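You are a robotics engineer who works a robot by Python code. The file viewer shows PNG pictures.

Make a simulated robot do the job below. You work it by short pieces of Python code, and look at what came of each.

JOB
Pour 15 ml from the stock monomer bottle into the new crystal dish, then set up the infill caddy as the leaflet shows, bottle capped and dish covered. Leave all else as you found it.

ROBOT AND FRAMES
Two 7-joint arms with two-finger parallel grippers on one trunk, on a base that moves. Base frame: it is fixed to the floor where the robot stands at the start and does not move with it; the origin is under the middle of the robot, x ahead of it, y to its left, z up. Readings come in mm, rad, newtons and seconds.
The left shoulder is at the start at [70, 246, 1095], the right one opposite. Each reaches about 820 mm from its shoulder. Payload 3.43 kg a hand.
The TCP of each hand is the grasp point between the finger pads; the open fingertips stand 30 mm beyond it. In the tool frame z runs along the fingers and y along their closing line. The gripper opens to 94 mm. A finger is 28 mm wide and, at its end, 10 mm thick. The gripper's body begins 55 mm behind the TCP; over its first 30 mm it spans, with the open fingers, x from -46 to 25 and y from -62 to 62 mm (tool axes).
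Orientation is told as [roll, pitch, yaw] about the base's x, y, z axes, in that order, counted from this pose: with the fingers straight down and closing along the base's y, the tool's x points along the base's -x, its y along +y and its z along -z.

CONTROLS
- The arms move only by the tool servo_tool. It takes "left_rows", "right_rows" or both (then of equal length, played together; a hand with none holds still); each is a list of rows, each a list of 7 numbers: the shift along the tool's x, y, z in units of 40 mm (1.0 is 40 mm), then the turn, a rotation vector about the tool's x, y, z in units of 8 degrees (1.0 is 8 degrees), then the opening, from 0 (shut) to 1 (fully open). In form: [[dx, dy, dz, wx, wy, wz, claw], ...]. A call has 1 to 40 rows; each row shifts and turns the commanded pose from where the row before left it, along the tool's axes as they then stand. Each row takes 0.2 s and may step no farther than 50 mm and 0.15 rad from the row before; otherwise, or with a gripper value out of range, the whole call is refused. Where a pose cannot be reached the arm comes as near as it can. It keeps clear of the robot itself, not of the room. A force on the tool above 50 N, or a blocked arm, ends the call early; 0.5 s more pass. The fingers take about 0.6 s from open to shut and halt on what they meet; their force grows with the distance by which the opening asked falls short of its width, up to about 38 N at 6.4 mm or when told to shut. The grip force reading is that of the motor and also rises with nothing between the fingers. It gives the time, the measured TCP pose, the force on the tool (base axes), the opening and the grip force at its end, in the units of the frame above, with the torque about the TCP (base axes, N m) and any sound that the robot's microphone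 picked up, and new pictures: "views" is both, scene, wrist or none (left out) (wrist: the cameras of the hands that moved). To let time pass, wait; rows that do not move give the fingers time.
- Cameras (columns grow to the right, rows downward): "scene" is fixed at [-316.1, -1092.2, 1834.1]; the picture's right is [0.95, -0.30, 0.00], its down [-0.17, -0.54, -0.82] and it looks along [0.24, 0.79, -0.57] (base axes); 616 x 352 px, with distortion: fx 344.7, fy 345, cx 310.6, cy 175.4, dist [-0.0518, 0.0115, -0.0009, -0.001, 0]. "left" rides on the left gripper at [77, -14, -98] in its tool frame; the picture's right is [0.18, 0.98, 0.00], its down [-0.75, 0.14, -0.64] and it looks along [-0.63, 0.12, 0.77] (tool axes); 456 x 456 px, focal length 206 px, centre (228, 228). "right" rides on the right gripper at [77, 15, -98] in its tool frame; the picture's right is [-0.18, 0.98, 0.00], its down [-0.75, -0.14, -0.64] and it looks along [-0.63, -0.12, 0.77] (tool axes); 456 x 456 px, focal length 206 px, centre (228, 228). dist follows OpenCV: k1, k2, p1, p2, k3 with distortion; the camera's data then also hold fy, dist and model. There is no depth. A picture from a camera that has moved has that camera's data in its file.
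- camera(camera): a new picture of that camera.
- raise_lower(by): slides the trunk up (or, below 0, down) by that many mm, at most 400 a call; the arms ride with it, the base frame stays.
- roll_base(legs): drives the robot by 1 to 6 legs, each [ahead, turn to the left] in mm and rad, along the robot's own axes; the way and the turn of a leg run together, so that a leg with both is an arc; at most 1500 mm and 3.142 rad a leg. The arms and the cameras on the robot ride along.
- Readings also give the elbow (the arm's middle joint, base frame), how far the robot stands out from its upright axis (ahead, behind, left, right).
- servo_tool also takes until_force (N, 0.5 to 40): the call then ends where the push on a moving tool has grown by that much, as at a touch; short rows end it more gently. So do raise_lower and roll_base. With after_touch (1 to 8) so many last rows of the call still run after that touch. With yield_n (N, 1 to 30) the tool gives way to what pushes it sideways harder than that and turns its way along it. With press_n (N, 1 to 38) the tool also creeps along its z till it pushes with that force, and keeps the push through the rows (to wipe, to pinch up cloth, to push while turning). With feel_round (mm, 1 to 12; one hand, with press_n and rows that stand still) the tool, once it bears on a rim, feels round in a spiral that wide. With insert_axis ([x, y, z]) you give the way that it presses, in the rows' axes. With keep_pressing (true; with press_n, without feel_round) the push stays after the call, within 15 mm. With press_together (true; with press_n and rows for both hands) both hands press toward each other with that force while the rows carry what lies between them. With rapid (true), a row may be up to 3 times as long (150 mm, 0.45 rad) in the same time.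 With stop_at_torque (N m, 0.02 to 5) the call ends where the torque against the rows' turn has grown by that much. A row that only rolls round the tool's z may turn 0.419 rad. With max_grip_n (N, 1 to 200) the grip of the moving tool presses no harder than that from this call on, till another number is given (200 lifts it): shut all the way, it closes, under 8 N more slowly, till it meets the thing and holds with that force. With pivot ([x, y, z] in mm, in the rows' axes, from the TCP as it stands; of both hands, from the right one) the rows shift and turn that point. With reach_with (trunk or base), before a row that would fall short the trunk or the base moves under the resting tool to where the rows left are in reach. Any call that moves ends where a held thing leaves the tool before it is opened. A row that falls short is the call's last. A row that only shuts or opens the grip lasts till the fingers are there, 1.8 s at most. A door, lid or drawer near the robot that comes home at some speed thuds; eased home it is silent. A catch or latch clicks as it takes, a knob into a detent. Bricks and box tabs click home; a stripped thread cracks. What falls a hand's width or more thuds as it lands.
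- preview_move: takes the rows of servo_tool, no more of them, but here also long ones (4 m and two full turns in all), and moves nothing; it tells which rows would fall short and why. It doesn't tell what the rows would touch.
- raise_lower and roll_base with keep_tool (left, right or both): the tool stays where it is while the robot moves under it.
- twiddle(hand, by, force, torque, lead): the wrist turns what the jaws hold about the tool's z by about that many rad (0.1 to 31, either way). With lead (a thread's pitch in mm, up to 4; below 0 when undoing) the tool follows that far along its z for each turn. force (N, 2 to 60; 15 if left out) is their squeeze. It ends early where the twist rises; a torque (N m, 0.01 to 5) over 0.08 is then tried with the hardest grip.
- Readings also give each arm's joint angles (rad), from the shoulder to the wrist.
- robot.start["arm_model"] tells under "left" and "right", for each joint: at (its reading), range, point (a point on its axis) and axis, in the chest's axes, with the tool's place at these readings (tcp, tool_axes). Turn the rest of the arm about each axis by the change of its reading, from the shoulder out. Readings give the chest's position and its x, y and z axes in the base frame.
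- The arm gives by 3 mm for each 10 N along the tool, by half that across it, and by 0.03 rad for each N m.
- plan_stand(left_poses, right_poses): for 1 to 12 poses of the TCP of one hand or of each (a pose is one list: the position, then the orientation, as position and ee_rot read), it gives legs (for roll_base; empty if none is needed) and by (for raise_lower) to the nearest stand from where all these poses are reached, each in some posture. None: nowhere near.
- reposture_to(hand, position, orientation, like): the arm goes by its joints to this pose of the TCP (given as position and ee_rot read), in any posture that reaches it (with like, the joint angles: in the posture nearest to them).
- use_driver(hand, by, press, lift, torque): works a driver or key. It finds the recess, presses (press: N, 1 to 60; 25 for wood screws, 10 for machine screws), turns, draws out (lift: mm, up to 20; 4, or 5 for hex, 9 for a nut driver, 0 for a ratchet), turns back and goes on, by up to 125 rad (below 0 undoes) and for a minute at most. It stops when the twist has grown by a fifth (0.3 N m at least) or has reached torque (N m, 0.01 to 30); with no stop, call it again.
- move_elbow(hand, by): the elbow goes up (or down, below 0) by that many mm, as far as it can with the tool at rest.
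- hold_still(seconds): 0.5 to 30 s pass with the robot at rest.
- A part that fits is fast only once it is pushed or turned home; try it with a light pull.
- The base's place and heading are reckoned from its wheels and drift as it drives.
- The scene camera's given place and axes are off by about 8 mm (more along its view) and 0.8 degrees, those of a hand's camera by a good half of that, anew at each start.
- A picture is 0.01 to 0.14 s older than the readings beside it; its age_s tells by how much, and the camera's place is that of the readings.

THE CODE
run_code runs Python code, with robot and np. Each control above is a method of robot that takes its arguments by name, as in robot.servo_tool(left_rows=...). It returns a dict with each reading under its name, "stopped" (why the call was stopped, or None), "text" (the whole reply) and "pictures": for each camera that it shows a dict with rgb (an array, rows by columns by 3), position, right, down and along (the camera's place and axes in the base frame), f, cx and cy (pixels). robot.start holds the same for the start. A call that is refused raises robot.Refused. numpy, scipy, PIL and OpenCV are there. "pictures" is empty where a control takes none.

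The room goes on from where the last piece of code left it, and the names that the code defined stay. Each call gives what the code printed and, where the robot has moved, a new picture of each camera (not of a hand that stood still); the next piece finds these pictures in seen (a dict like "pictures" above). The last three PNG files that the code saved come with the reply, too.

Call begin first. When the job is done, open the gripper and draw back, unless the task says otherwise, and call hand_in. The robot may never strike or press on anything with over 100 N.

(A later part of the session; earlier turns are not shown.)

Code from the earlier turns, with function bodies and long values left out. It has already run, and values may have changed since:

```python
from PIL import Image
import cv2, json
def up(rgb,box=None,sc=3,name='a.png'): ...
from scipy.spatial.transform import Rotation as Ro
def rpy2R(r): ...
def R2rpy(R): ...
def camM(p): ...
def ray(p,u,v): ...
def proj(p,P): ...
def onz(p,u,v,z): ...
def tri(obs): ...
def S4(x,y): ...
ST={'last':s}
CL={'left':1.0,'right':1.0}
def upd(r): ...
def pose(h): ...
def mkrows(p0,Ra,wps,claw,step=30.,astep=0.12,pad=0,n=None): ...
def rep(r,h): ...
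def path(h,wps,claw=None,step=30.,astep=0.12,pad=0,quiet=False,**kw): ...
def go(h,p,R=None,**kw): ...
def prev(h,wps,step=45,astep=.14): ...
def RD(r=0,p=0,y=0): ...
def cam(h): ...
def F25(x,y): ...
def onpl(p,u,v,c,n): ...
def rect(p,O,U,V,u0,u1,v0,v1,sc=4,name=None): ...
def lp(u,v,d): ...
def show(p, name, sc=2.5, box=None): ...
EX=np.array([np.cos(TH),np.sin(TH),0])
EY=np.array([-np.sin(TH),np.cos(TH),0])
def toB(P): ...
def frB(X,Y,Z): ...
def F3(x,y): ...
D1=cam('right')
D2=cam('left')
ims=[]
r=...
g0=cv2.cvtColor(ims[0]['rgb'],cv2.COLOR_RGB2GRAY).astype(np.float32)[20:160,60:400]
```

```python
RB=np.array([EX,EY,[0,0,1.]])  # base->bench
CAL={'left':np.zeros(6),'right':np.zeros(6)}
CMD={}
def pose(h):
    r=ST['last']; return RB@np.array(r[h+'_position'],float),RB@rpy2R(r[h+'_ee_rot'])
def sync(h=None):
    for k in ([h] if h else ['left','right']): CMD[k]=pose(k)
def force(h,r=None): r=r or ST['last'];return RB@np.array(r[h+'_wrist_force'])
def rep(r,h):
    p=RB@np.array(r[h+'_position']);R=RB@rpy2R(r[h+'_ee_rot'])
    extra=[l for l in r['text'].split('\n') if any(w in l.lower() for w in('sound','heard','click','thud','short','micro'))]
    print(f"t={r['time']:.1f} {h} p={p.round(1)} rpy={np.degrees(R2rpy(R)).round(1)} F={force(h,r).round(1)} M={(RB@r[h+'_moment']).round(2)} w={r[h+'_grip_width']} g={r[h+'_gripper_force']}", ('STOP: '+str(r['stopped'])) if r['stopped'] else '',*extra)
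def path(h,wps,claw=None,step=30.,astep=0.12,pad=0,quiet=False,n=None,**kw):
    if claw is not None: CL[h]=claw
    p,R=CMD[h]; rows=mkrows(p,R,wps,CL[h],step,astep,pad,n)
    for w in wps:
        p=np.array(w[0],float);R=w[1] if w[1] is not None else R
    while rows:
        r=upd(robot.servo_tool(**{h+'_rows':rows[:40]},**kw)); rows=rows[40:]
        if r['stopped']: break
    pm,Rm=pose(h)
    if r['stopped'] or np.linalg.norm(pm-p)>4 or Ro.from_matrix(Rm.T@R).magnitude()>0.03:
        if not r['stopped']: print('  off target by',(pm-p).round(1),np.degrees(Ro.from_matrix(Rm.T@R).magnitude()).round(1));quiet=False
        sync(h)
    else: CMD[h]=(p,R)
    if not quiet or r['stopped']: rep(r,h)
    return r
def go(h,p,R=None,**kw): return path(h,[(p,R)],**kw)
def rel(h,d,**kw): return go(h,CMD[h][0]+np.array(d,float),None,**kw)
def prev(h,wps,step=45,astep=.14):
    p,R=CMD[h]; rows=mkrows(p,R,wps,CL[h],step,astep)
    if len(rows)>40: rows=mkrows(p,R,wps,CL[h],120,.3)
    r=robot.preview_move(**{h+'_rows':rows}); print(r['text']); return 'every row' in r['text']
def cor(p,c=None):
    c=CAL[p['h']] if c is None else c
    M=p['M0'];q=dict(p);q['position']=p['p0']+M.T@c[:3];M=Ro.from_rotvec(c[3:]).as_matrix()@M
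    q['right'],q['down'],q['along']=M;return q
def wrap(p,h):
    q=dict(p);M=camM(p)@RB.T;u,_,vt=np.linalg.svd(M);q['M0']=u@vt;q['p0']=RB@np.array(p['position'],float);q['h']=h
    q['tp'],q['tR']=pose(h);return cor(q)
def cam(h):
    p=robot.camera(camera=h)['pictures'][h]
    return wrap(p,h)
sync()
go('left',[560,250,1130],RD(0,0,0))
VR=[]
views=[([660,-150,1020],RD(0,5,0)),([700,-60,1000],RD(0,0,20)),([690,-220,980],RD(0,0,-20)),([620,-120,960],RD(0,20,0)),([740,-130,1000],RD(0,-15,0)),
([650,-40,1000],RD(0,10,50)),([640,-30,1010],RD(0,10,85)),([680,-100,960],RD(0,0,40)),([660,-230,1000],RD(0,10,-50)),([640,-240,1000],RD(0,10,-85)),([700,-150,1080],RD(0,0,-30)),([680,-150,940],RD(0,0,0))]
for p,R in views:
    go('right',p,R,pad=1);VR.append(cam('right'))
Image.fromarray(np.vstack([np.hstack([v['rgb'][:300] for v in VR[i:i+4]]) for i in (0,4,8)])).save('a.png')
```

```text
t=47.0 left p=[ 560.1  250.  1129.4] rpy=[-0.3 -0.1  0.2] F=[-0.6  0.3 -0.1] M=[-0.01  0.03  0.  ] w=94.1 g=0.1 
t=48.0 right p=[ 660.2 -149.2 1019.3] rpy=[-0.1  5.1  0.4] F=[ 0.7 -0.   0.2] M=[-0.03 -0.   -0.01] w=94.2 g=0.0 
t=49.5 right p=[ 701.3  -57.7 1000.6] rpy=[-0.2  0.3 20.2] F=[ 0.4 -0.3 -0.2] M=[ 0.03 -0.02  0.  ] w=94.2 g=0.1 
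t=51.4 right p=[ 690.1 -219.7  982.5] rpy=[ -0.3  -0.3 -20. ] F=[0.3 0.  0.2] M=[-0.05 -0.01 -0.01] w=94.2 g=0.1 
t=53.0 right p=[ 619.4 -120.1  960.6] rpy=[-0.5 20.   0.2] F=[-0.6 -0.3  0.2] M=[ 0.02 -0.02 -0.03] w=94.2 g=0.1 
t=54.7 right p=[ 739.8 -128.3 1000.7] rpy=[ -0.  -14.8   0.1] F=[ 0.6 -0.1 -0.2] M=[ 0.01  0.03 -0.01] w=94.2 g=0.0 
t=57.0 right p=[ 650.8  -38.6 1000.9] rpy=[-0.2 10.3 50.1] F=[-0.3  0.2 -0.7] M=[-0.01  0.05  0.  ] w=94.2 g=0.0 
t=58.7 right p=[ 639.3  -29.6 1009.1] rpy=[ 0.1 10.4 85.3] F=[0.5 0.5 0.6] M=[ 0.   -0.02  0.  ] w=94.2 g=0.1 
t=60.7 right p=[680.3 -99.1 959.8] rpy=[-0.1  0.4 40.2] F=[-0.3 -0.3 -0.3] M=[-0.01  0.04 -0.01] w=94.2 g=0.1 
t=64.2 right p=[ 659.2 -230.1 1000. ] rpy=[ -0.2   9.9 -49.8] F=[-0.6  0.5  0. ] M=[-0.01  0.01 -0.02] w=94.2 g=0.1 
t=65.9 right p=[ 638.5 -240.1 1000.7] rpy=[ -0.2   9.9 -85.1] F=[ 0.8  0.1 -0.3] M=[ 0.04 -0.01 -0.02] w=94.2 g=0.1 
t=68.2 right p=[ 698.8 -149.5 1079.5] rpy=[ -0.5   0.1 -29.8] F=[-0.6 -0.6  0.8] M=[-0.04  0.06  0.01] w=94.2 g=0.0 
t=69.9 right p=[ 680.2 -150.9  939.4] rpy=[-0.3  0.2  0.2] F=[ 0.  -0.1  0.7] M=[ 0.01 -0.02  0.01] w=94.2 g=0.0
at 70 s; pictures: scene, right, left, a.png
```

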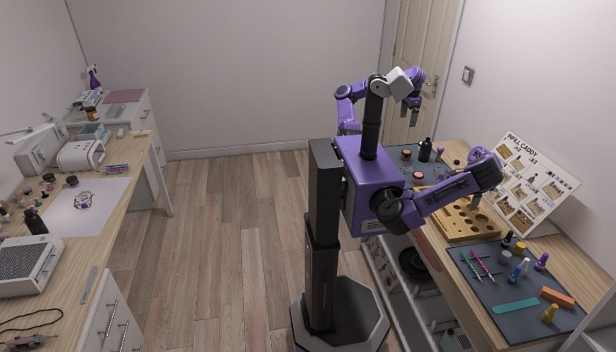

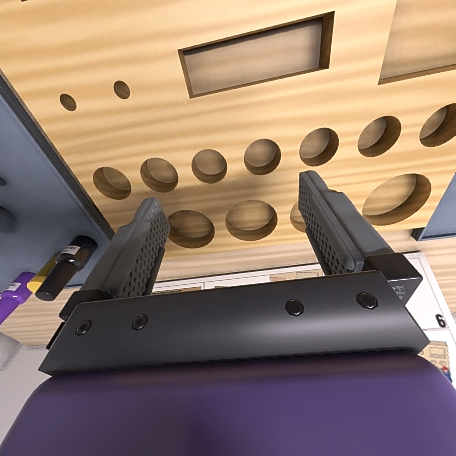

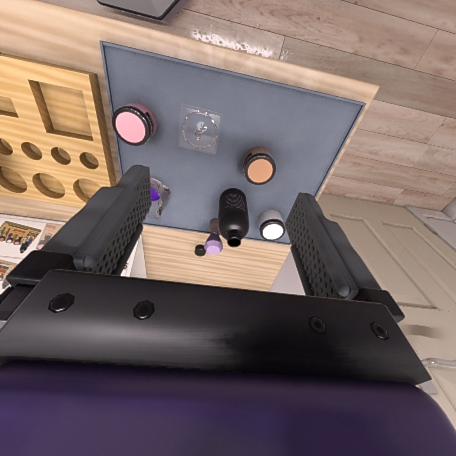

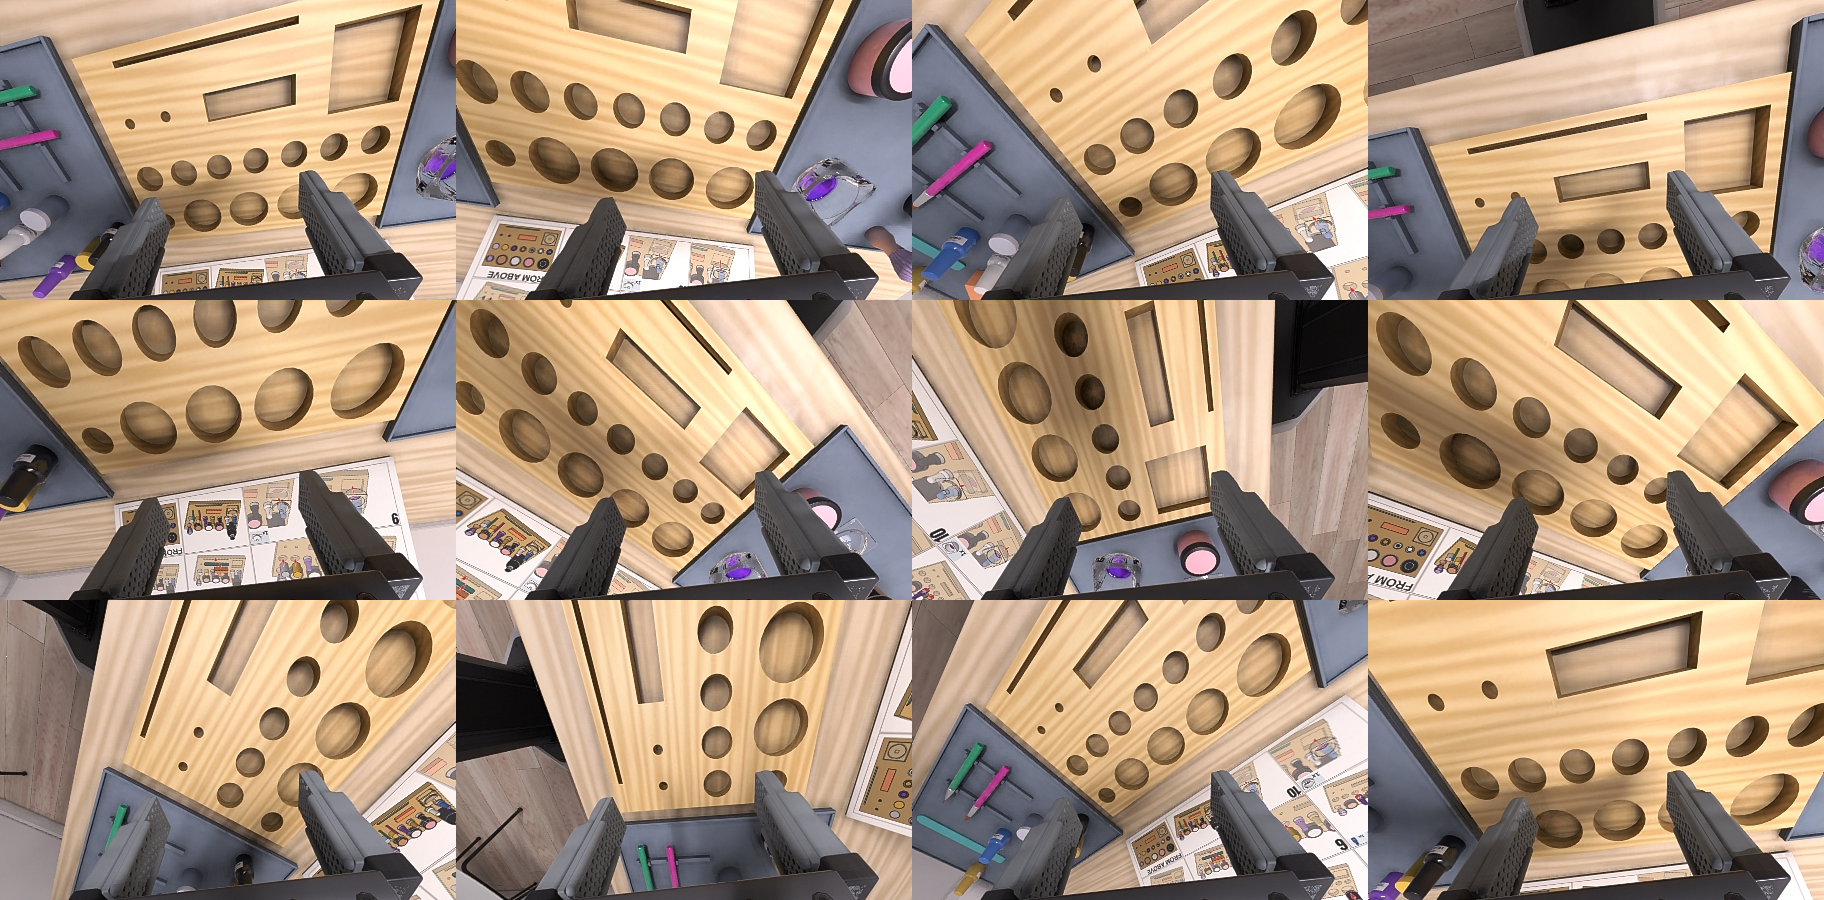

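```python
go('right',[640,-200,1050],RD(0,0,0),quiet=True)
go('right',[560,-480,1100],RD(0,0,0))
go('left',[600,0,1100],RD(0,0,0),quiet=True)
VL=[]
views=[([660,-80,1020],RD(0,5,0)),([690,-150,1000],RD(0,0,-20)),([690,-20,990],RD(0,0,20)),([620,-100,960],RD(0,20,0)),([740,-100,1000],RD(0,-15,0)),
([650,-170,1000],RD(0,10,-50)),([640,-170,1010],RD(0,10,-85)),([680,-130,960],RD(0,0,-40)),([660,-20,1010],RD(0,10,45)),([640,-20,1010],RD(0,10,75)),([700,-80,1080],RD(0,0,20)),([680,-80,940],RD(0,0,0))]
for p,R in views:
    go('left',p,R,pad=1);VL.append(cam('left'))
go('left',[660,-60,1060],RD(0,0,0),quiet=True)
Image.fromarray(np.vstack([np.hstack([v['rgb'][:300] for v in VL[i:i+4]]) for i in (0,4,8)])).save('a.png')
def top(p,z,X0,X1,Y0,Y1,sc=3,name=None,grid=None):
    im=rect(p,[X1,Y1,z],[0,-1,0],[-1,0,0],0,Y1-Y0,0,X1-X0,sc).copy()
    if grid:
        for X in np.arange(np.ceil(X0/grid)*grid,X1,grid):
            y=int(round((X1-X)*sc));cv2.line(im,(0,y),(12,y),(255,0,0),1);cv2.putText(im,'%d'%X,(14,y+4),0,.4,(255,0,0),1)
        for Y in np.arange(np.ceil(Y0/grid)*grid,Y1,grid):
            x=int(round((Y1-Y)*sc));cv2.line(im,(x,0),(x,12),(255,0,0),1);cv2.putText(im,'%d'%Y,(x-12,24),0,.4,(255,0,0),1)
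    if name: Image.fromarray(im).save(name)
    return im
_=top(VR[0],866,520,800,-310,70,3,'b.png',20);_=top(VL[0],866,520,800,-310,70,3,'c.png',20)
```

```text
t=74.1 right p=[ 560.5 -479.7 1102.1] rpy=[-0.1  0.   0.2] F=[-0.2  0.8  0.7] M=[-0.03 -0.02  0.01] w=94.2 g=0.1 
t=78.3 left p=[ 659.3  -80.5 1020. ] rpy=[-0.1  4.9  0. ] F=[ 0.  -0.3  0.1] M=[ 0.02 -0.01  0.  ] w=94.1 g=0.1 
t=79.6 left p=[ 690.3 -149.8 1003.7] rpy=[  0.1  -0.1 -19.9] F=[ 1.7 -0.7  1. ] M=[ 0.01 -0.01 -0.02] w=94.1 g=0.0 
t=81.5 left p=[690.1 -19.5 988.4] rpy=[-0.5 -0.2 20.2] F=[ 0.4 -0.2  0.7] M=[0.01 0.03 0.  ] w=94.1 g=0.1 
t=83.2 left p=[619.7 -99.3 960.3] rpy=[-0.2 20.1 -0. ] F=[ 0.5  0.5 -0.2] M=[0.   0.   0.02] w=94.1 g=0.0 
t=85.0 left p=[ 740.6 -100.5 1000.4] rpy=[ -0.3 -15.   -0.2] F=[ 0.9 -0.1  0.2] M=[-0.02 -0.01 -0.01] w=94.1 g=0.0 
t=87.3 left p=[ 650.6 -171.3 1000.2] rpy=[ -0.1  10.1 -49.8] F=[ 0.6 -0.2 -0.2] M=[-0.    0.01  0.01] w=94.1 g=0.0 
t=88.9 left p=[ 640.9 -170.6 1009.7] rpy=[ -0.2  10.  -84.9] F=[-0.2 -0.2 -0.1] M=[ 0.03 -0.06 -0.03] w=94.1 g=0.0 
t=90.9 left p=[ 681.5 -131.   959.5] rpy=[  0.2   0.  -40. ] F=[ 0.2  0.2 -0.8] M=[-0.01  0.02 -0.01] w=94.1 g=0.0 
t=94.2 left p=[ 659.3  -21.  1011.3] rpy=[-0.1 10.4 45.2] F=[-0.4 -0.7 -0.4] M=[ 0.01  0.01 -0.04] w=94.1 g=0.0 
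t=95.6 left p=[ 641.5  -20.7 1009.6] rpy=[-0.1 10.1 75.2] F=[-0.3 -0.3 -0.5] M=[ 0.02  0.01 -0.02] w=94.1 g=0.1 
t=98.1 left p=[ 700.2  -79.1 1080.1] rpy=[ 0.2 -0.1 19.9] F=[-0.4  0.6 -0.4] M=[0. 0. 0.] w=94.1 g=0.1 
t=99.6 left p=[681.  -80.8 941. ] rpy=[-0.   0.2  0.4] F=[ 0.4  0.8 -0.1] M=[-0.02 -0.    0.03] w=94.1 g=0.0
at 101 s; pictures: scene, right, left, a.png, b.png, c.png
```

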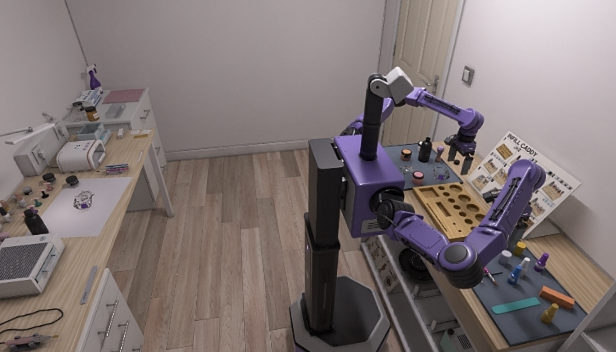

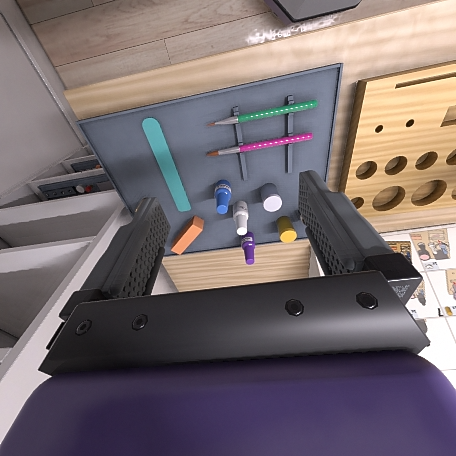

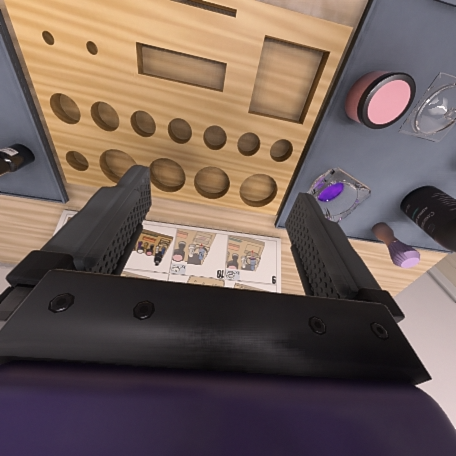

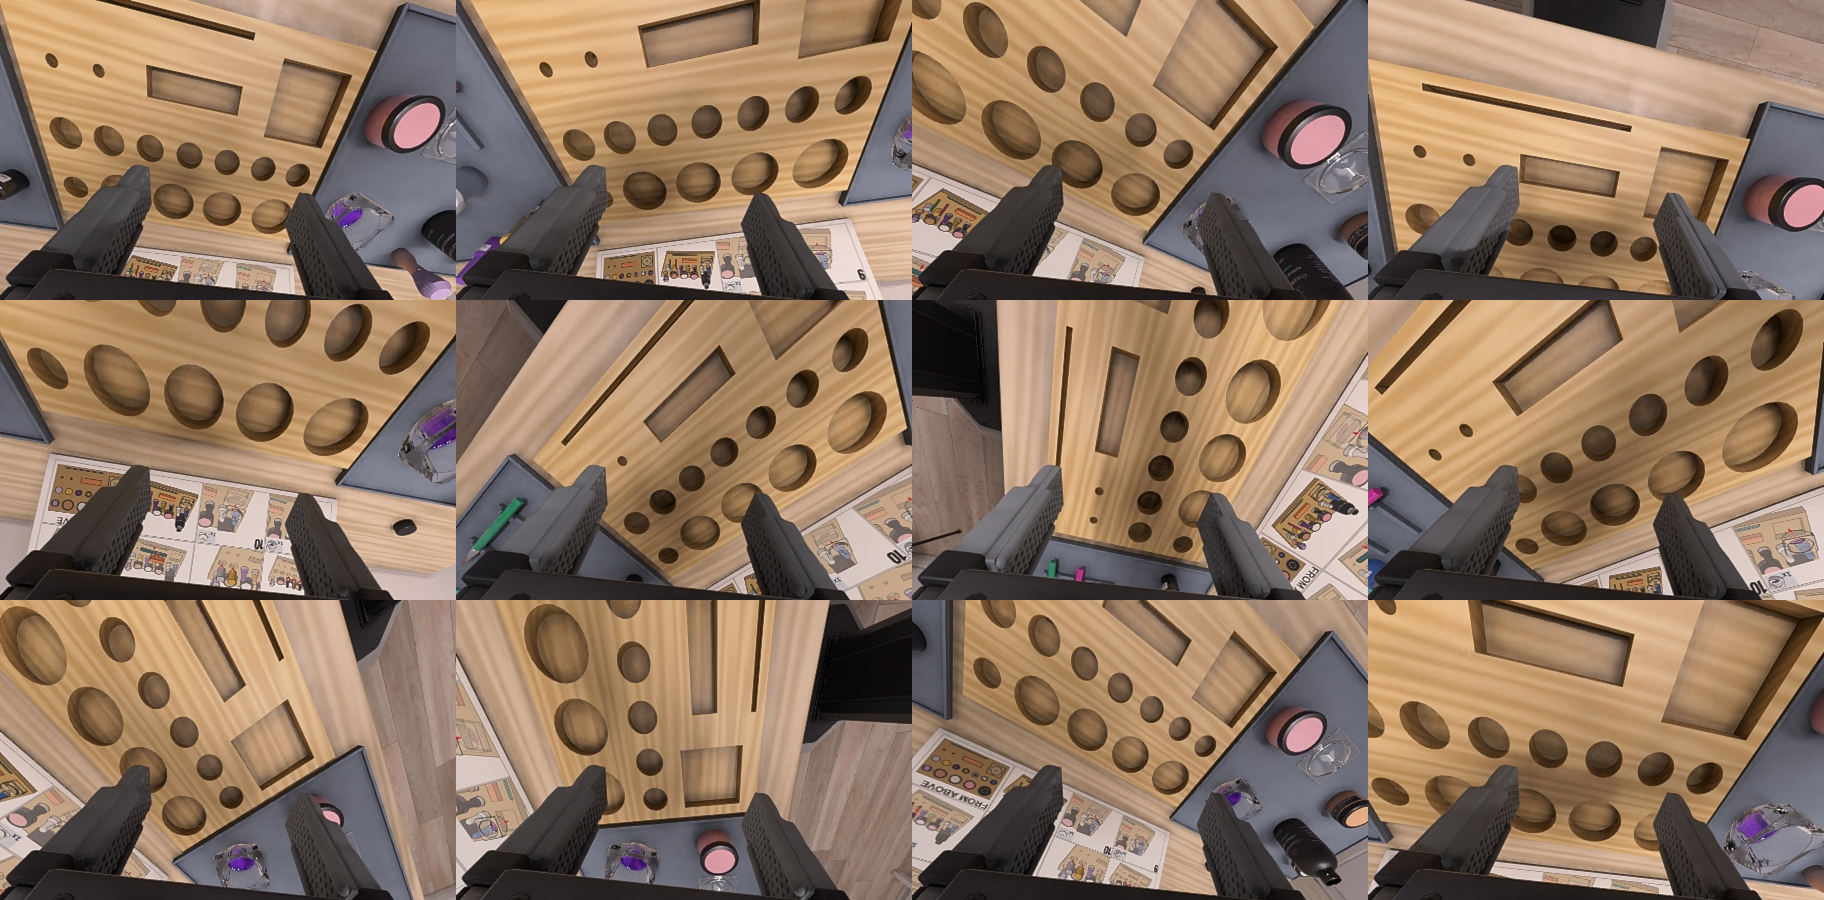

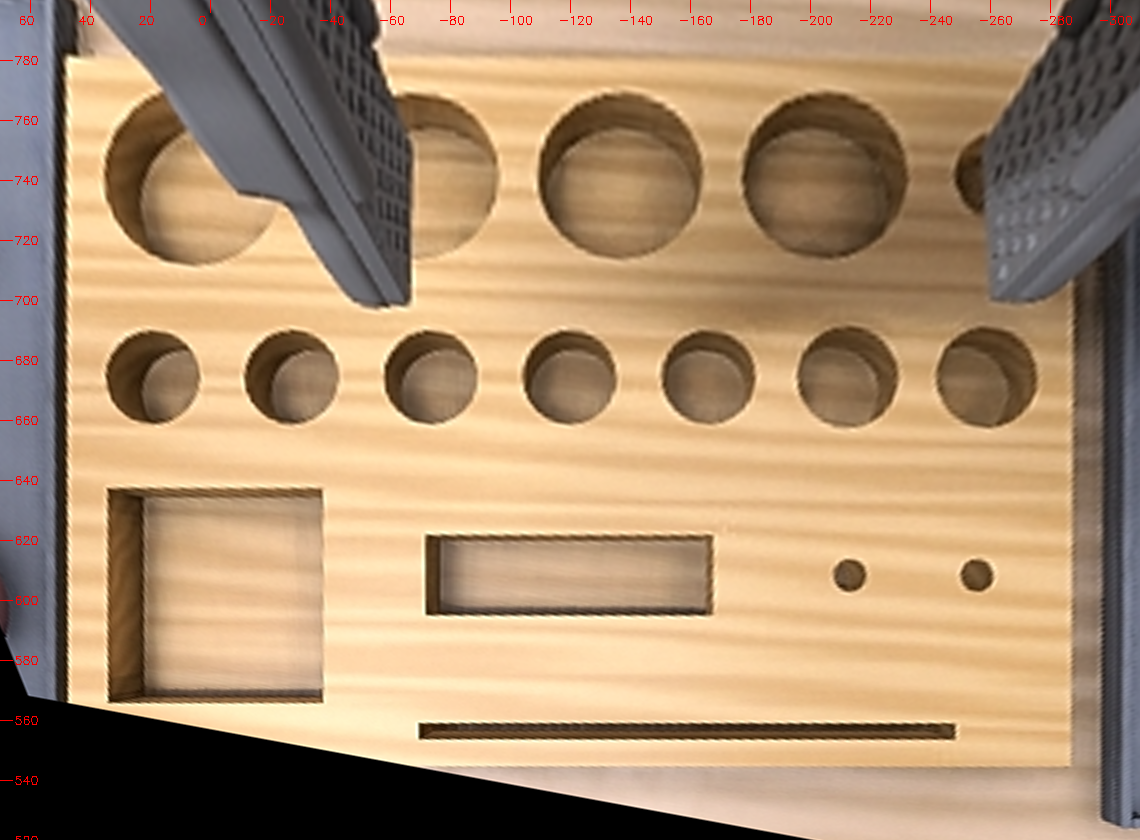

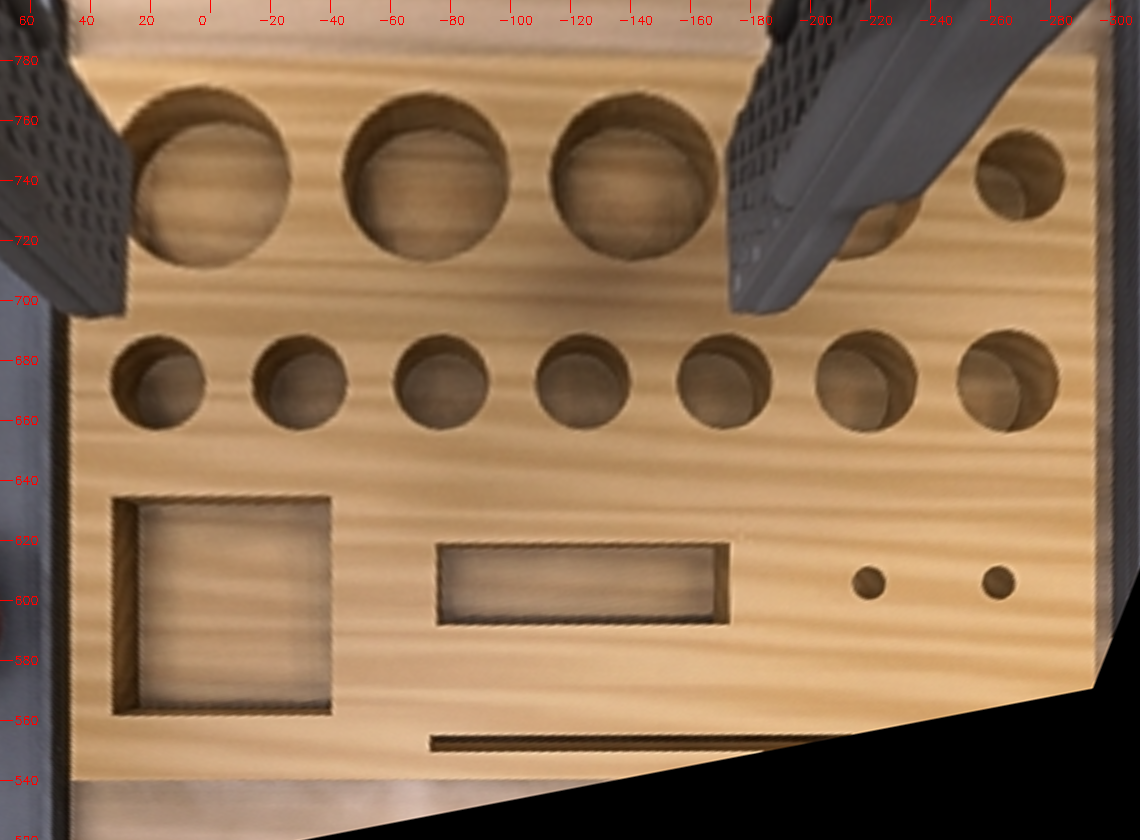

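```python
print('elbows',toB(ST['last']['right_elbow']),toB(ST['last']['left_elbow']))
from scipy.optimize import least_squares
from scipy.ndimage import map_coordinates, gaussian_filter
HOLE={'bottle':[741,4,30],'pink':[741,-70,27.5],'whitej':[741,-139,27.5],'tan':[741,-207,27.5],'duster':[741,-266,15],
'blue':[673,18,15.5],'white':[673,-28.5,15.5],'black':[673,-75,15.5],'gold':[673,-122,15.5],'purple':[673,-168.5,15.5],'yellow':[673,-215.5,16.7],'silver':[673,-262,16.7],
'mag':[607,-216,5.5],'green':[607,-259,5.5]}
ZT=866.
# finger masks
MASK={}
for h,V in(('right',VR),('left',VL)):
    A=np.array([v['rgb'] for v in V]).astype(float)
    m=(np.median(A[...,0]-A[...,2],0)<8)&(np.percentile(A[...,0]-A[...,2],95,axis=0)<25)
    m[:160]=False;m[310:]=True
    MASK[h]=cv2.dilate(m.astype(np.uint8),np.ones((7,7)))>0
def samp(p,P,ch=None):
    q=proj(p,P.reshape(-1,3));g=p['rgb'][...,:2].mean(-1) if ch is None else ch
    v=map_coordinates(g,[q[:,1],q[:,0]],order=1,cval=np.nan,mode='constant')
    bad=map_coordinates(MASK[p['h']].astype(float),[q[:,1],q[:,0]],order=0,cval=1)>0
    v[bad]=np.nan;return v.reshape(P.shape[:-1])
ang=np.linspace(0,2*np.pi,36,endpoint=False);UC=np.c_[np.cos(ang),np.sin(ang),0*ang]
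def findhole(p,X,Y,r,z,srch=7,win=1.8):
    g=np.log(p['rgb'][...,:2].mean(-1)+5.)
    c=np.array([X,Y,z],float)
    if np.isnan(samp(p,c+UC*(r+2),g)).mean()>0.35: return None
    if srch:
        d=np.arange(-srch,srch+.1,1.);dd=np.array([[a,b,0] for a in d for b in d])
        P=c+dd[:,None]
        sc_=np.nanmean(np.clip(samp(p,P+UC*(r+1),g)-samp(p,P+UC*(r-1),g),-.3,.3),1)
        c=c+dd[np.nanargmax(sc_)]
    rs=np.arange(-win-.5,win+.51,.1)
    P=c+UC[:,None]*(r+rs)[None,:,None];v=samp(p,P,np.exp(g))
    from scipy.ndimage import gaussian_filter1d
    dv=gaussian_filter1d(v,4,axis=1,order=1,mode='nearest');out=[]
    for i in range(len(ang)):
        if np.isnan(dv[i]).any(): continue
        j=dv[i].argmax()
        if j<4 or j>len(rs)-5 or dv[i,j]<0.8: continue
        out.append(proj(p,P[i,j])[0])
    return np.array(out) if len(out)>10 else None
def rays(p,uv):
    return np.c_[(uv[:,0]-p['cx'])/p['f'],(uv[:,1]-p['cy'])/p['f'],np.ones(len(uv))]@camM(p)
names=list(HOLE);ALL=VR+VL
def BA(OBS):
    nv=len(ALL)
    x0=np.r_[CAL['right'],CAL['left'],ZT,np.array([HOLE[k] for k in names]).ravel(),np.zeros(6*nv),0,0]
    def f(x):
        H=x[13:13+3*len(names)].reshape(-1,3);E=x[13+3*len(names):-2].reshape(-1,6);res=[]
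        for i,v in enumerate(ALL):
            if len(OBS[i][0])==0: continue
            q=cor(v,x[:6] if v['h']=='right' else x[6:12]);uv,idx=OBS[i]
            dR=Ro.from_rotvec(E[i,3:]).as_matrix()
            d=rays(q,uv)@dR.T;o=v['tp']+dR@(q['position']-v['tp'])+E[i,:3]
            z=x[12]+x[-2]*(H[idx,0]-680)+x[-1]*(H[idx,1]+120)
            P=o+d*((z-o[2])/d[:,2])[:,None]
            res.append((np.hypot(P[:,0]-H[idx,0],P[:,1]-H[idx,1])-H[idx,2])/0.5)
        res.append((E/np.array([.6,.6,.6,.002,.002,.002])).ravel())
        res.append(x[:12]/np.tile([5,5,5,.01,.01,.01],2));res.append(x[-2:]/0.005)
        return np.concatenate(res)
    xs=np.ones(len(x0));xs[3:6]=xs[9:12]=.003;xs[-2:]=.003
    for i in range(nv): xs[13+3*len(names)+6*i+3:13+3*len(names)+6*i+6]=.003
    return least_squares(f,x0,loss='soft_l1',x_scale=xs,max_nfev=15)
import time,warnings;warnings.filterwarnings('ignore')
for it in range(2):
    t=time.time();OBS=[]
    for v in ALL:
        q=cor(v);uv=[];idx=[]
        for k,nm in enumerate(names):
            o=findhole(q,*HOLE[nm],ZT,7 if it==0 else 3)
            if o is not None: uv.append(o);idx+=[k]*len(o)
        OBS.append((np.vstack(uv),np.array(idx)))
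    sol=BA(OBS);x=sol.x;CAL['right']=x[:6].copy();CAL['left']=x[6:12].copy();ZT=x[12]
    for k,nm in enumerate(names): HOLE[nm]=x[13+3*k:16+3*k].copy()
    E=x[13+3*len(names):-2].reshape(-1,6)
    print(time.time()-t,sol.cost,len(sol.fun),np.median(abs(sol.fun))*.5,CAL,ZT,x[-2:],E.std(0)*[1,1,1,1e3,1e3,1e3])
for k in names: print(k,HOLE[k].round(2))
```

```text
elbows [ 293.775 -643.192 1166.   ] [ 469.852  219.497 1260.4  ]
24.781457662582397 545.3413256101977 8501 0.11537222086660393 {'left': array([ 3.43 ,  0.233,  6.795, -0.002,  0.001, -0.005]), 'right': array([-0.484, -0.901,  1.098, -0.004,  0.001, -0.004])} 864.3879371715383 [0. 0.] [0.613 0.787 0.926 1.004 1.175 2.079]
18.18896746635437 545.3325105196047 8472 0.11477551214103254 {'left': array([ 3.44 ,  0.169,  6.86 , -0.002,  0.   , -0.005]), 'right': array([-0.431, -0.951,  1.123, -0.004,  0.001, -0.004])} 864.300233243291 [0.    0.001] [0.609 0.793 0.915 0.969 1.218 2.083]
bottle [740.83   5.16  29.81]
pink [740.57 -68.76  27.56]
whitej [ 740.3  -136.74   27.57]
tan [ 740.07 -204.73   27.58]
duster [ 739.87 -262.9    14.8 ]
blue [673.86  19.28  15.59]
white [673.72 -27.08  15.62]
black [673.56 -73.39  15.61]
gold [ 673.4  -119.7    15.63]
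purple [ 673.25 -166.01   15.6 ]
yellow [ 673.07 -212.32   16.81]
silver [ 672.87 -258.64   16.79]
mag [ 607.11 -213.      5.42]
green [ 606.94 -255.37    5.38]
at 101 s; pictures: none, as the robot has not moved
```

```python
def applyE(v,e):
    q=cor(v);dR=Ro.from_rotvec(e[3:]).as_matrix()
    q['position']=v['tp']+dR@(q['position']-v['tp'])+e[:3];M=camM(q)@dR.T;q['right'],q['down'],q['along']=M
    q['tp_true']=v['tp']+e[:3];q['tR_true']=dR@v['tR'];return q
AV=[applyE(v,E[i]) for i,v in enumerate(ALL)]
def mosaic(V,z,X0,X1,Y0,Y1,sc=3):
    ims=[]
    for p in V:
        q=dict(p);a=np.dstack([p['rgb'],(~MASK[p['h']]*255).astype(np.uint8)]);q['rgb']=a
        im=rect(q,[X1,Y1,z],[0,-1,0],[-1,0,0],0,Y1-Y0,0,X1-X0,sc).astype(np.float32)
        im[im[...,3]<250]=np.nan;ims.append(im[...,:3])
    return np.nan_to_num(np.nanmedian(ims,0)).astype(np.uint8)
M=mosaic(AV,ZT,520,800,-310,70,4);Image.fromarray(M).save('a.png')
g=M[...,:2].mean(-1)
def edge(axis,pos,lo,hi,w=3):
    # axis 'X': edge at X=pos for Y in lo..hi
    if axis=='X':
        pr=g[:,int((70-hi)*4):int((70-lo)*4)].mean(1);c=800-np.arange(len(pr))/4
    else:
        pr=g[int((800-hi)*4):int((800-lo)*4)].mean(0);c=70-np.arange(len(pr))/4
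    d=abs(np.gradient(pr));m=abs(c-pos)<w;d=d*m;j=d.argmax();k=slice(j-2,j+3);return round(float((c[k]*d[k]).sum()/d[k].sum()),2)
print('dish',edge('X',637,-30,25),edge('X',565,-30,25),edge('Y',34,575,630),edge('Y',-37,575,630))
print('buffer',edge('X',621,-160,-80),edge('X',594,-160,-80),edge('Y',-71,598,617),edge('Y',-168,598,617))
print('slot',edge('X',558.5,-100,-80,2),edge('X',553,-100,-80,2),edge('X',558.5,-240,-220,2),edge('X',553,-240,-220,2),edge('Y',-69,554,557),edge('Y',-248,554,557))
# floor depth: best match of the far floor edge
for nm in names[:12]:
    X,Y,r=HOLE[nm];zs=np.arange(838,860,.5);S=[]
    for z in zs:
        s_=[]
        for p in AV:
            P=np.array([X,Y,z])+UC*r;o=p['position'];Q=P+(o-P)*((ZT-z)/(o[2]-z))
            ok=np.hypot(Q[:,0]-X,Q[:,1]-Y)<r-3
            if ok.any(): s_+=list((samp(p,P-UC*.7)-samp(p,P+UC*.7))[ok])
        S.append(np.nanmean(s_))
    print(nm,zs[np.nanargmax(S)],round(np.nanmax(S),1))
```

```text
dish 636.79 564.77 34.97 -37.22
buffer 620.82 593.96 -71.46 -167.43
slot 557.84 552.53 557.7 552.26 -69.02 -248.05
bottle 845.0 35.5
pink 845.0 27.5
whitej 845.0 21.8
tan 845.0 17.0
duster 845.0 9.9
blue 845.0 23.3
white 845.0 22.8
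black 845.0 21.5
gold 845.0 20.0
purple 845.0 21.5
yellow 845.0 20.0
silver 845.0 18.1
at 101 s; pictures: a.png
```

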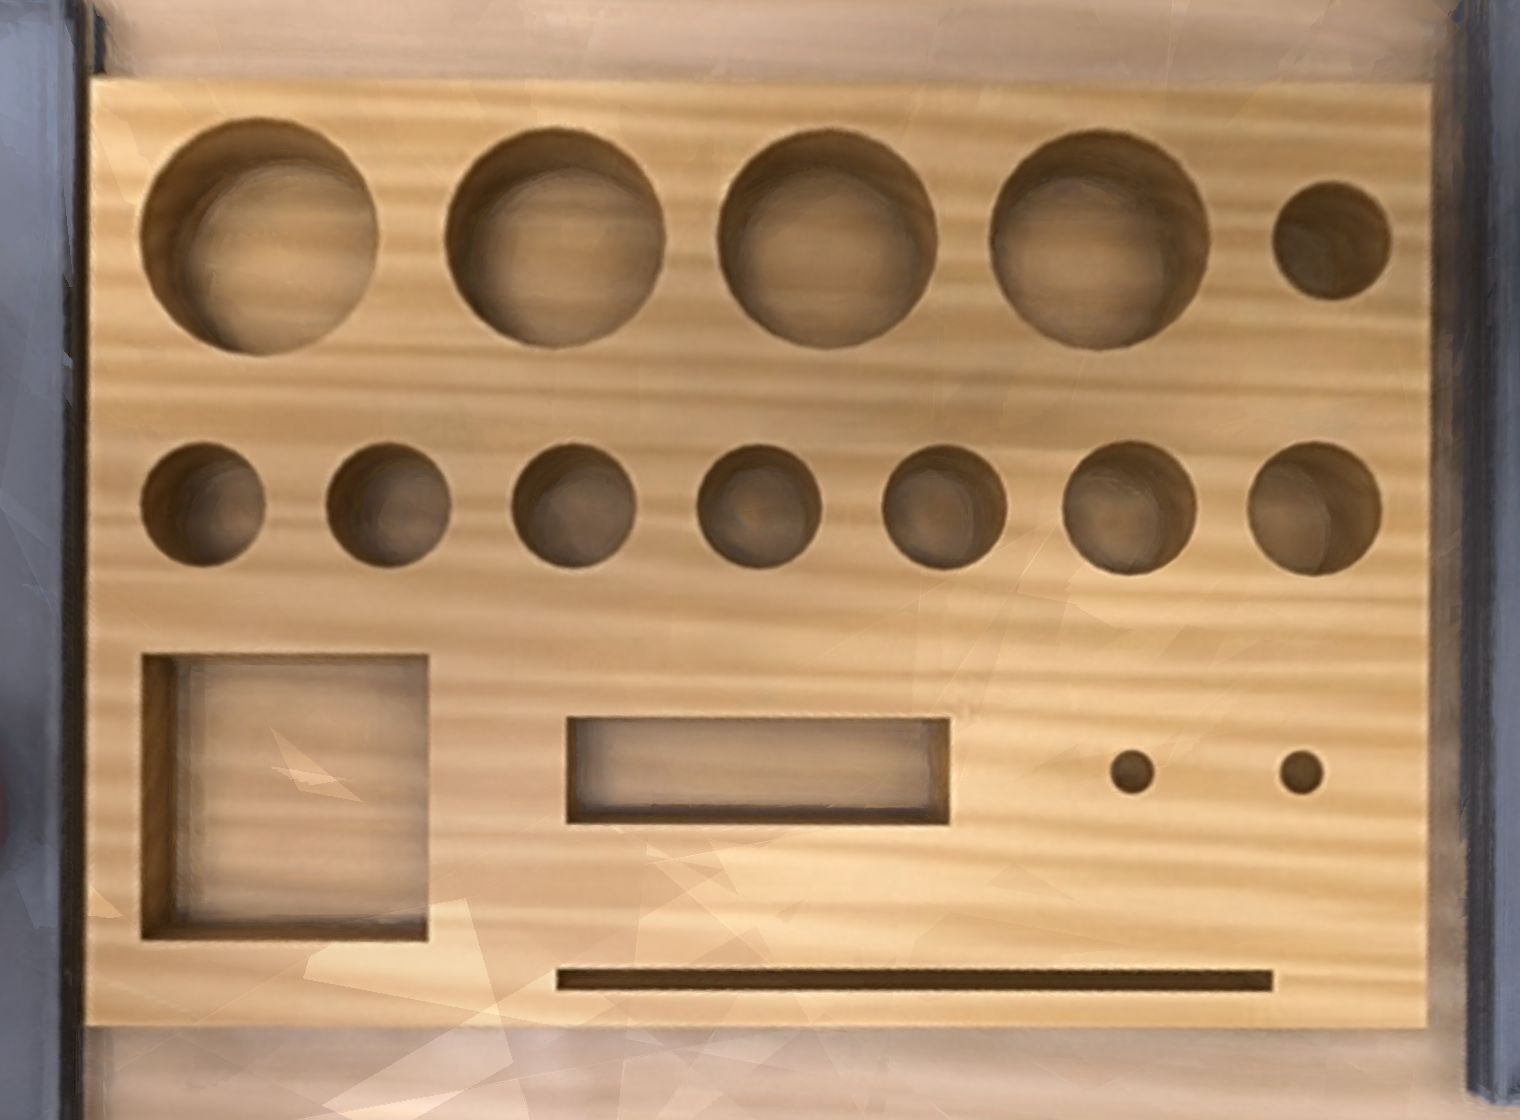

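```python
ZF=845.
def rep(r,h):
    p=RB@np.array(r[h+'_position']);R=RB@rpy2R(r[h+'_ee_rot'])
    extra=[l for l in r['text'].split('\n') if any(w in l.lower() for w in('sound','heard','click','thud','short','micro'))]
    print(f"t={r['time']:.1f} {h} p={p.round(1)} rpy={np.degrees(R2rpy(R)).round(1)} F={force(h,r).round(1)} M={(RB@r[h+'_moment']).round(2)} w={r[h+'_grip_width']} g={r[h+'_gripper_force']} el={toB(r[h+'_elbow']).round(0)}", ('STOP: '+str(r['stopped'])) if r['stopped'] else '',*extra)
MNT={}
for h,V in(('right',VR),('left',VL)):
    MNT[h]=(np.mean([v['tR'].T@(cor(v)['position']-v['tp']) for v in V],0),np.mean([camM(cor(v))@v['tR'] for v in V],0))
    print(h,MNT[h])
LM=[]
for p,R in [([700,130,1060],RD(0,0,0)),([760,200,1080],RD(0,0,0)),([700,300,1080],RD(0,0,0)),([640,200,1050],RD(0,10,0)),([690,260,1060],RD(0,0,45)),([700,250,1060],RD(0,0,-45)),([800,260,1080],RD(0,-12,0))]:
    go('left',p,R,pad=1);LM.append(cam('left'))
Image.fromarray(np.vstack([np.hstack([v['rgb'][:300][::-1,::-1] for v in (LM+LM)[i:i+4]]) for i in (0,4)])).save('a.png')
_=top(LM[1],843,520,920,30,450,3,'b.png',20)
```

```text
right (array([ 77.012,  14.655, -96.279]), array([[-0.187,  0.982, -0.001],
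       [-0.756, -0.145, -0.639],
       [-0.628, -0.119,  0.769]]))
left (array([ 72.661, -10.48 , -92.7  ]), array([[ 0.18 ,  0.984, -0.003],
       [-0.756,  0.136, -0.641],
       [-0.63 ,  0.118,  0.768]]))
t=103.2 left p=[ 699.1  130.7 1059.8] rpy=[ 0.   0.  -0.1] F=[-0.1 -0.6  0.1] M=[ 0.02  0.01 -0.03] w=94.1 g=0.1 el=[ 423.  321. 1221.] 
t=104.7 left p=[ 758.6  199.5 1079.3] rpy=[ 0.   0.1 -0.1] F=[ 0.  -0.4 -0.2] M=[ 0.04  0.01 -0.01] w=94.1 g=0.1 el=[ 446.  305. 1215.] 
t=106.2 left p=[ 700.5  298.9 1078.8] rpy=[ 0.   0.  -0.1] F=[0.2 0.  0.4] M=[-0.    0.01 -0.03] w=94.1 g=0.1 el=[ 378.  364. 1194.] 
t=107.7 left p=[ 640.   199.3 1050.1] rpy=[ 0.2 10.1 -0.2] F=[ 1.2 -0.3  0.1] M=[ 0.01  0.   -0.02] w=94.1 g=0.1 el=[ 379.  363. 1205.] 
t=109.5 left p=[ 689.1  260.5 1061.2] rpy=[ 0.1  0.1 45. ] F=[-0.4  0.6 -0.1] M=[-0.    0.01 -0.01] w=94.1 g=0.1 el=[ 373.  364. 1212.] 
t=112.9 left p=[ 699.4  250.  1059.9] rpy=[ -0.2   0.1 -44.9] F=[ 0.5  0.5 -0.6] M=[ 0.04 -0.01  0.02] w=94.1 g=0.0 el=[ 391.  368. 1181.] 
t=114.8 left p=[ 798.7  259.5 1080.4] rpy=[ -0.1 -11.7  -0.2] F=[-0.7 -0.3  0.2] M=[0.04 0.02 0.02] w=94.1 g=0.1 el=[ 439.  324. 1200.]
at 115 s; pictures: scene, left, a.png, b.png
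```

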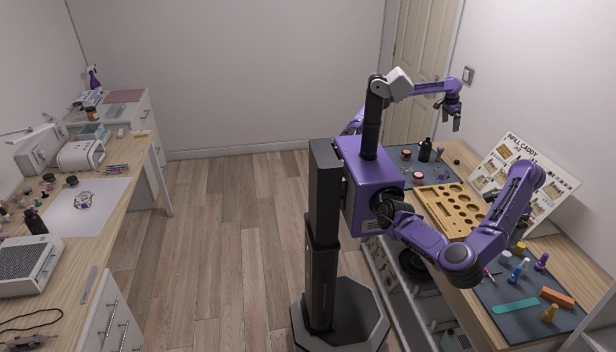

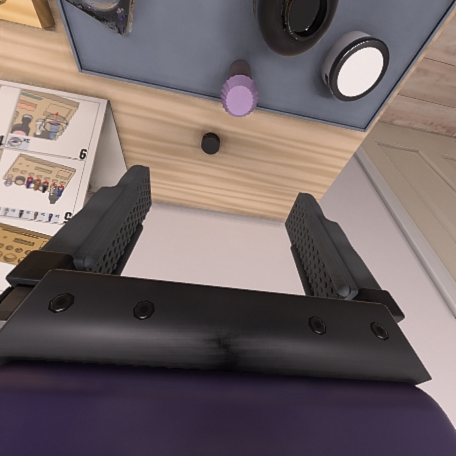

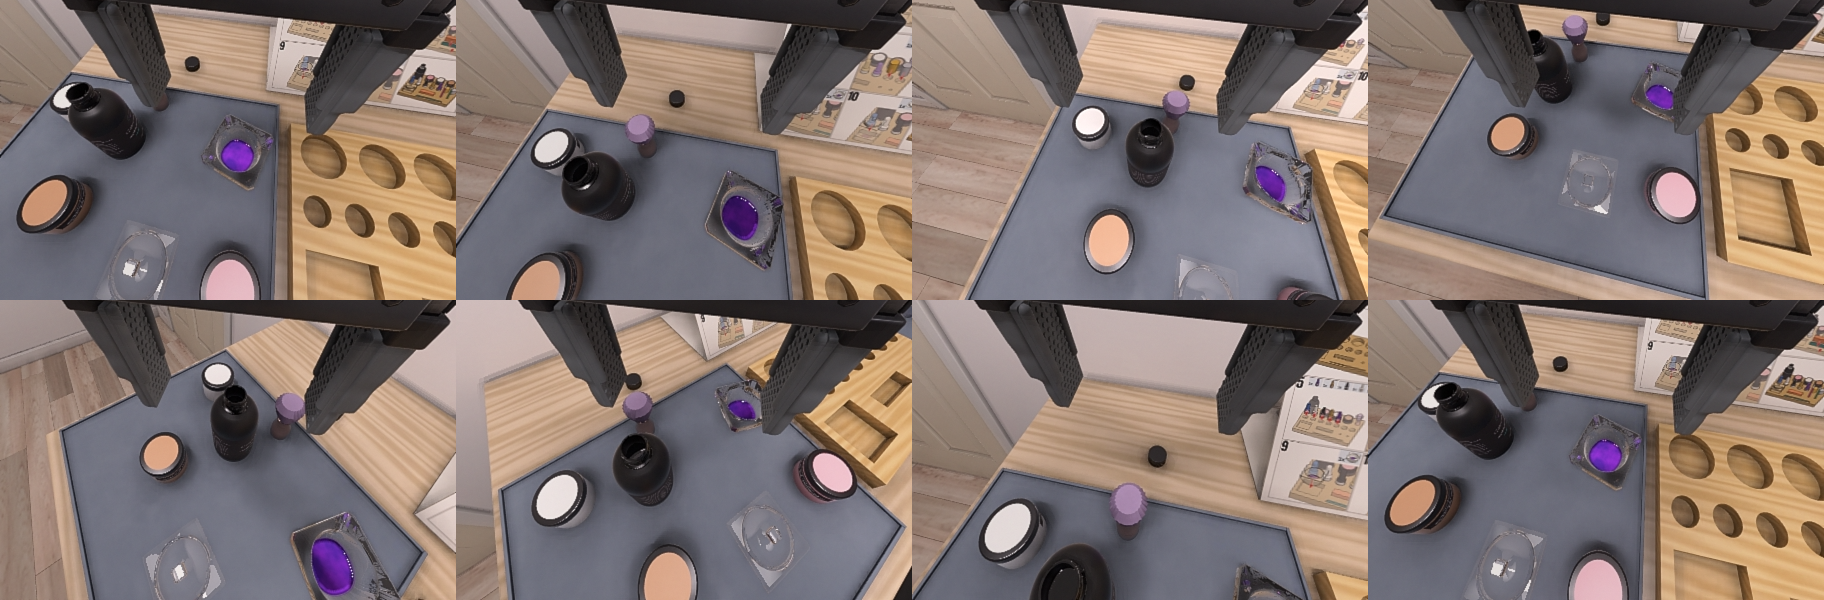

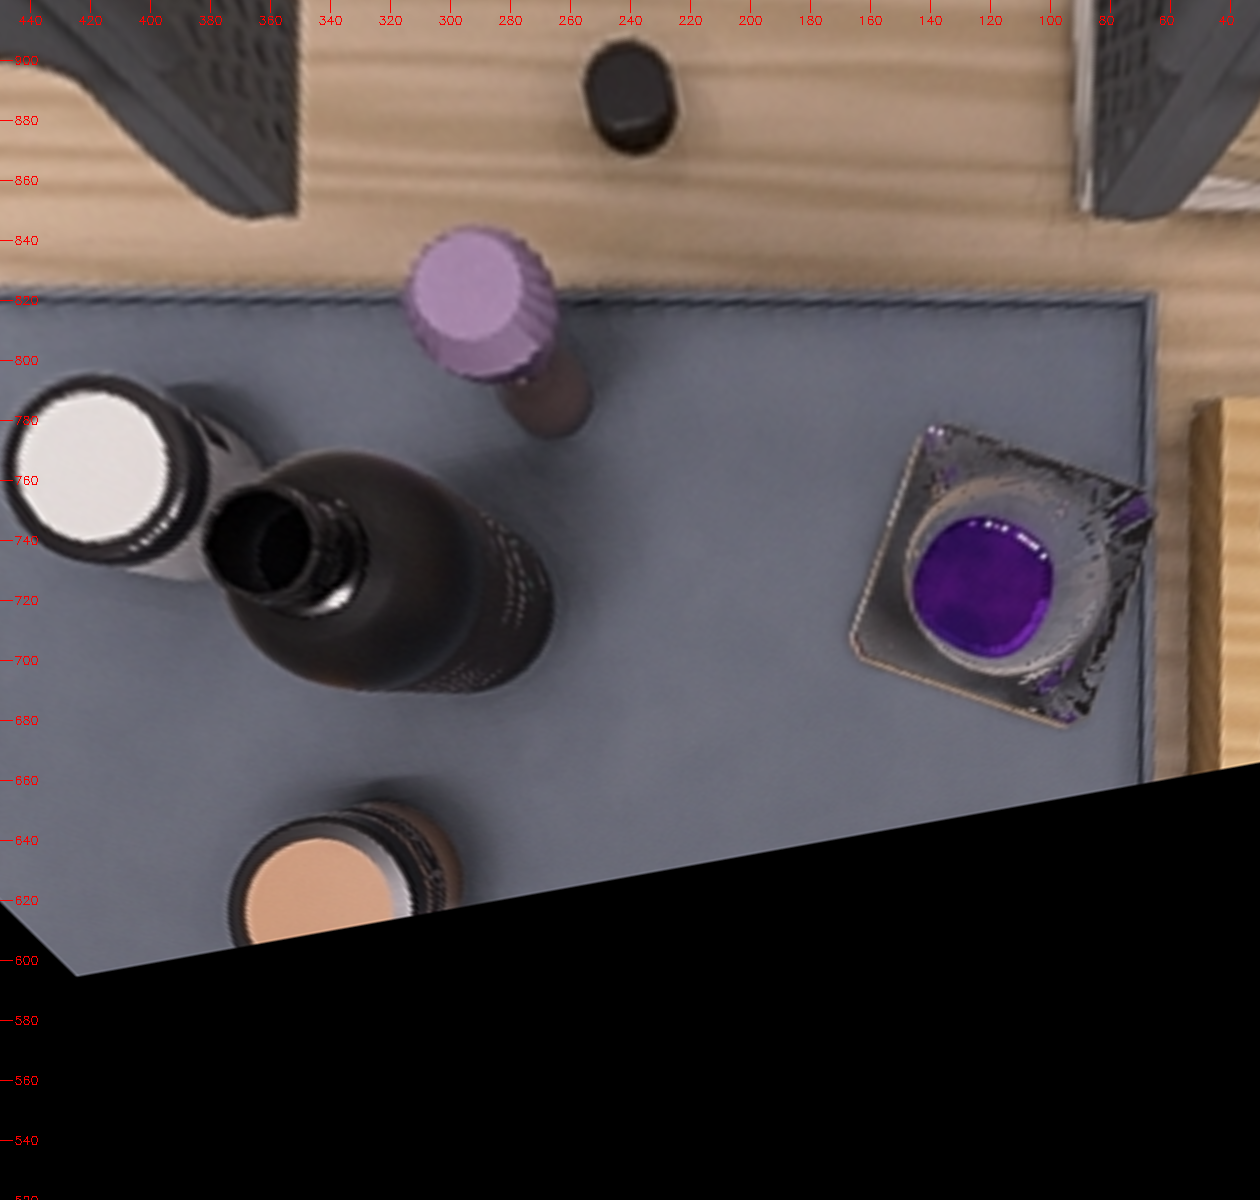

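```python
def lookpose(h,T,dist,R,px=(228,90)):
    t,Mt=MNT[h];d=np.array([(px[0]-228)/205.6,(px[1]-228)/205.6,1]);d=R@Mt.T@d;d/=np.linalg.norm(d)
    c=np.array(T,float)-d*dist;return c-R@t,c
def lowest(p,R,w=94):
    pts=[[x,s_*(w/2+12),30] for x in(-14,14) for s_ in(-1,1)]+[[x,y,z] for x in(-46,25) for y in(-62,62) for z in(-55,-85)]+[[95,y,z] for y in(-35,35) for z in(-85,-125)]
    P=p+np.array(pts)@R.T;return P[P[:,2].argmin()]
DISH=np.array([724,121,862.])
for R,d in [(RD(0,0,0),180),(RD(0,-20,0),150),(RD(0,-45,0),130),(RD(0,-45,45),130)]:
    p,c=lookpose('left',DISH,d,R,(228,70));print(p,c,lowest(p,R))
```

```text
[789.638 129.584 949.153] [ 716.976  119.104 1041.853] [803.638  70.584 919.153]
[767.223 129.9   938.579] [ 667.239  119.42  1000.837] [764.328  70.9   905.6  ]
[745.492 130.111 936.093] [628.564 119.63  950.262] [756.806  71.111 904.98 ]
[732.755 142.639 936.093] [657.485  52.548 950.262] [782.474 108.92  904.98 ]
at 115 s; pictures: none, as the robot has not moved
```

```python
go('left',[740,130,1080],RD(0,0,0),quiet=True)
DV=[]
for R,d in [(RD(0,0,0),195),(RD(0,-20,0),165),(RD(0,-42,0),150),(RD(0,-45,45),145)]:
    p,c=lookpose('left',DISH,d,R,(228,70));go('left',p,R,pad=1);DV.append(cam('left'))
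def crop(p,T,half,size=600):
    # virtual camera looking straight at T, upright
    T=np.array(T,float);a=T-p['position'];a/=np.linalg.norm(a)
    u=np.cross(a,[0,0,1.]) if abs(a[2])<.97 else np.cross(a,[1.,0,0]);u/=np.linalg.norm(u);v=np.cross(a,u)
    return rect(p,T,u,v,-half,half,-half,half,size/2/half)[:size,:size]
def sheet(ims,n,name='a.png'):
    ims=list(ims)
    while len(ims)%n: ims.append(np.zeros_like(ims[0]))
    Image.fromarray(np.vstack([np.hstack(ims[i:i+n]) for i in range(0,len(ims),n)])).save(name)
sheet([crop(p,DISH,55) for p in DV],2)
```

```text
t=117.8 left p=[787.8 126.9 961.6] rpy=[-0.1  0.2  0.2] F=[-0.5 -0.9  0. ] M=[ 0.03  0.   -0.02] w=94.1 g=0.0 el=[ 488.  274. 1180.] 
t=119.1 left p=[760.6 129.5 951.6] rpy=[ -0.1 -19.9   0. ] F=[-0.4 -1.3 -1. ] M=[-0.    0.01 -0.02] w=94.1 g=0.2 el=[ 435.  335. 1176.] 
t=120.5 left p=[735.5 129.4 949.5] rpy=[ -0.2 -41.7  -0.1] F=[ 0.7  0.3 -0.5] M=[0.03 0.01 0.05] w=94.1 g=0.1 el=[ 387.  374. 1153.] 
t=122.5 left p=[724.4 134.8 946.5] rpy=[ -0.2 -45.1  45. ] F=[0.  0.7 0.1] M=[-0.02 -0.    0.  ] w=94.1 g=0.0 el=[ 457.  306. 1190.]
at 123 s; pictures: scene, left, a.png
```

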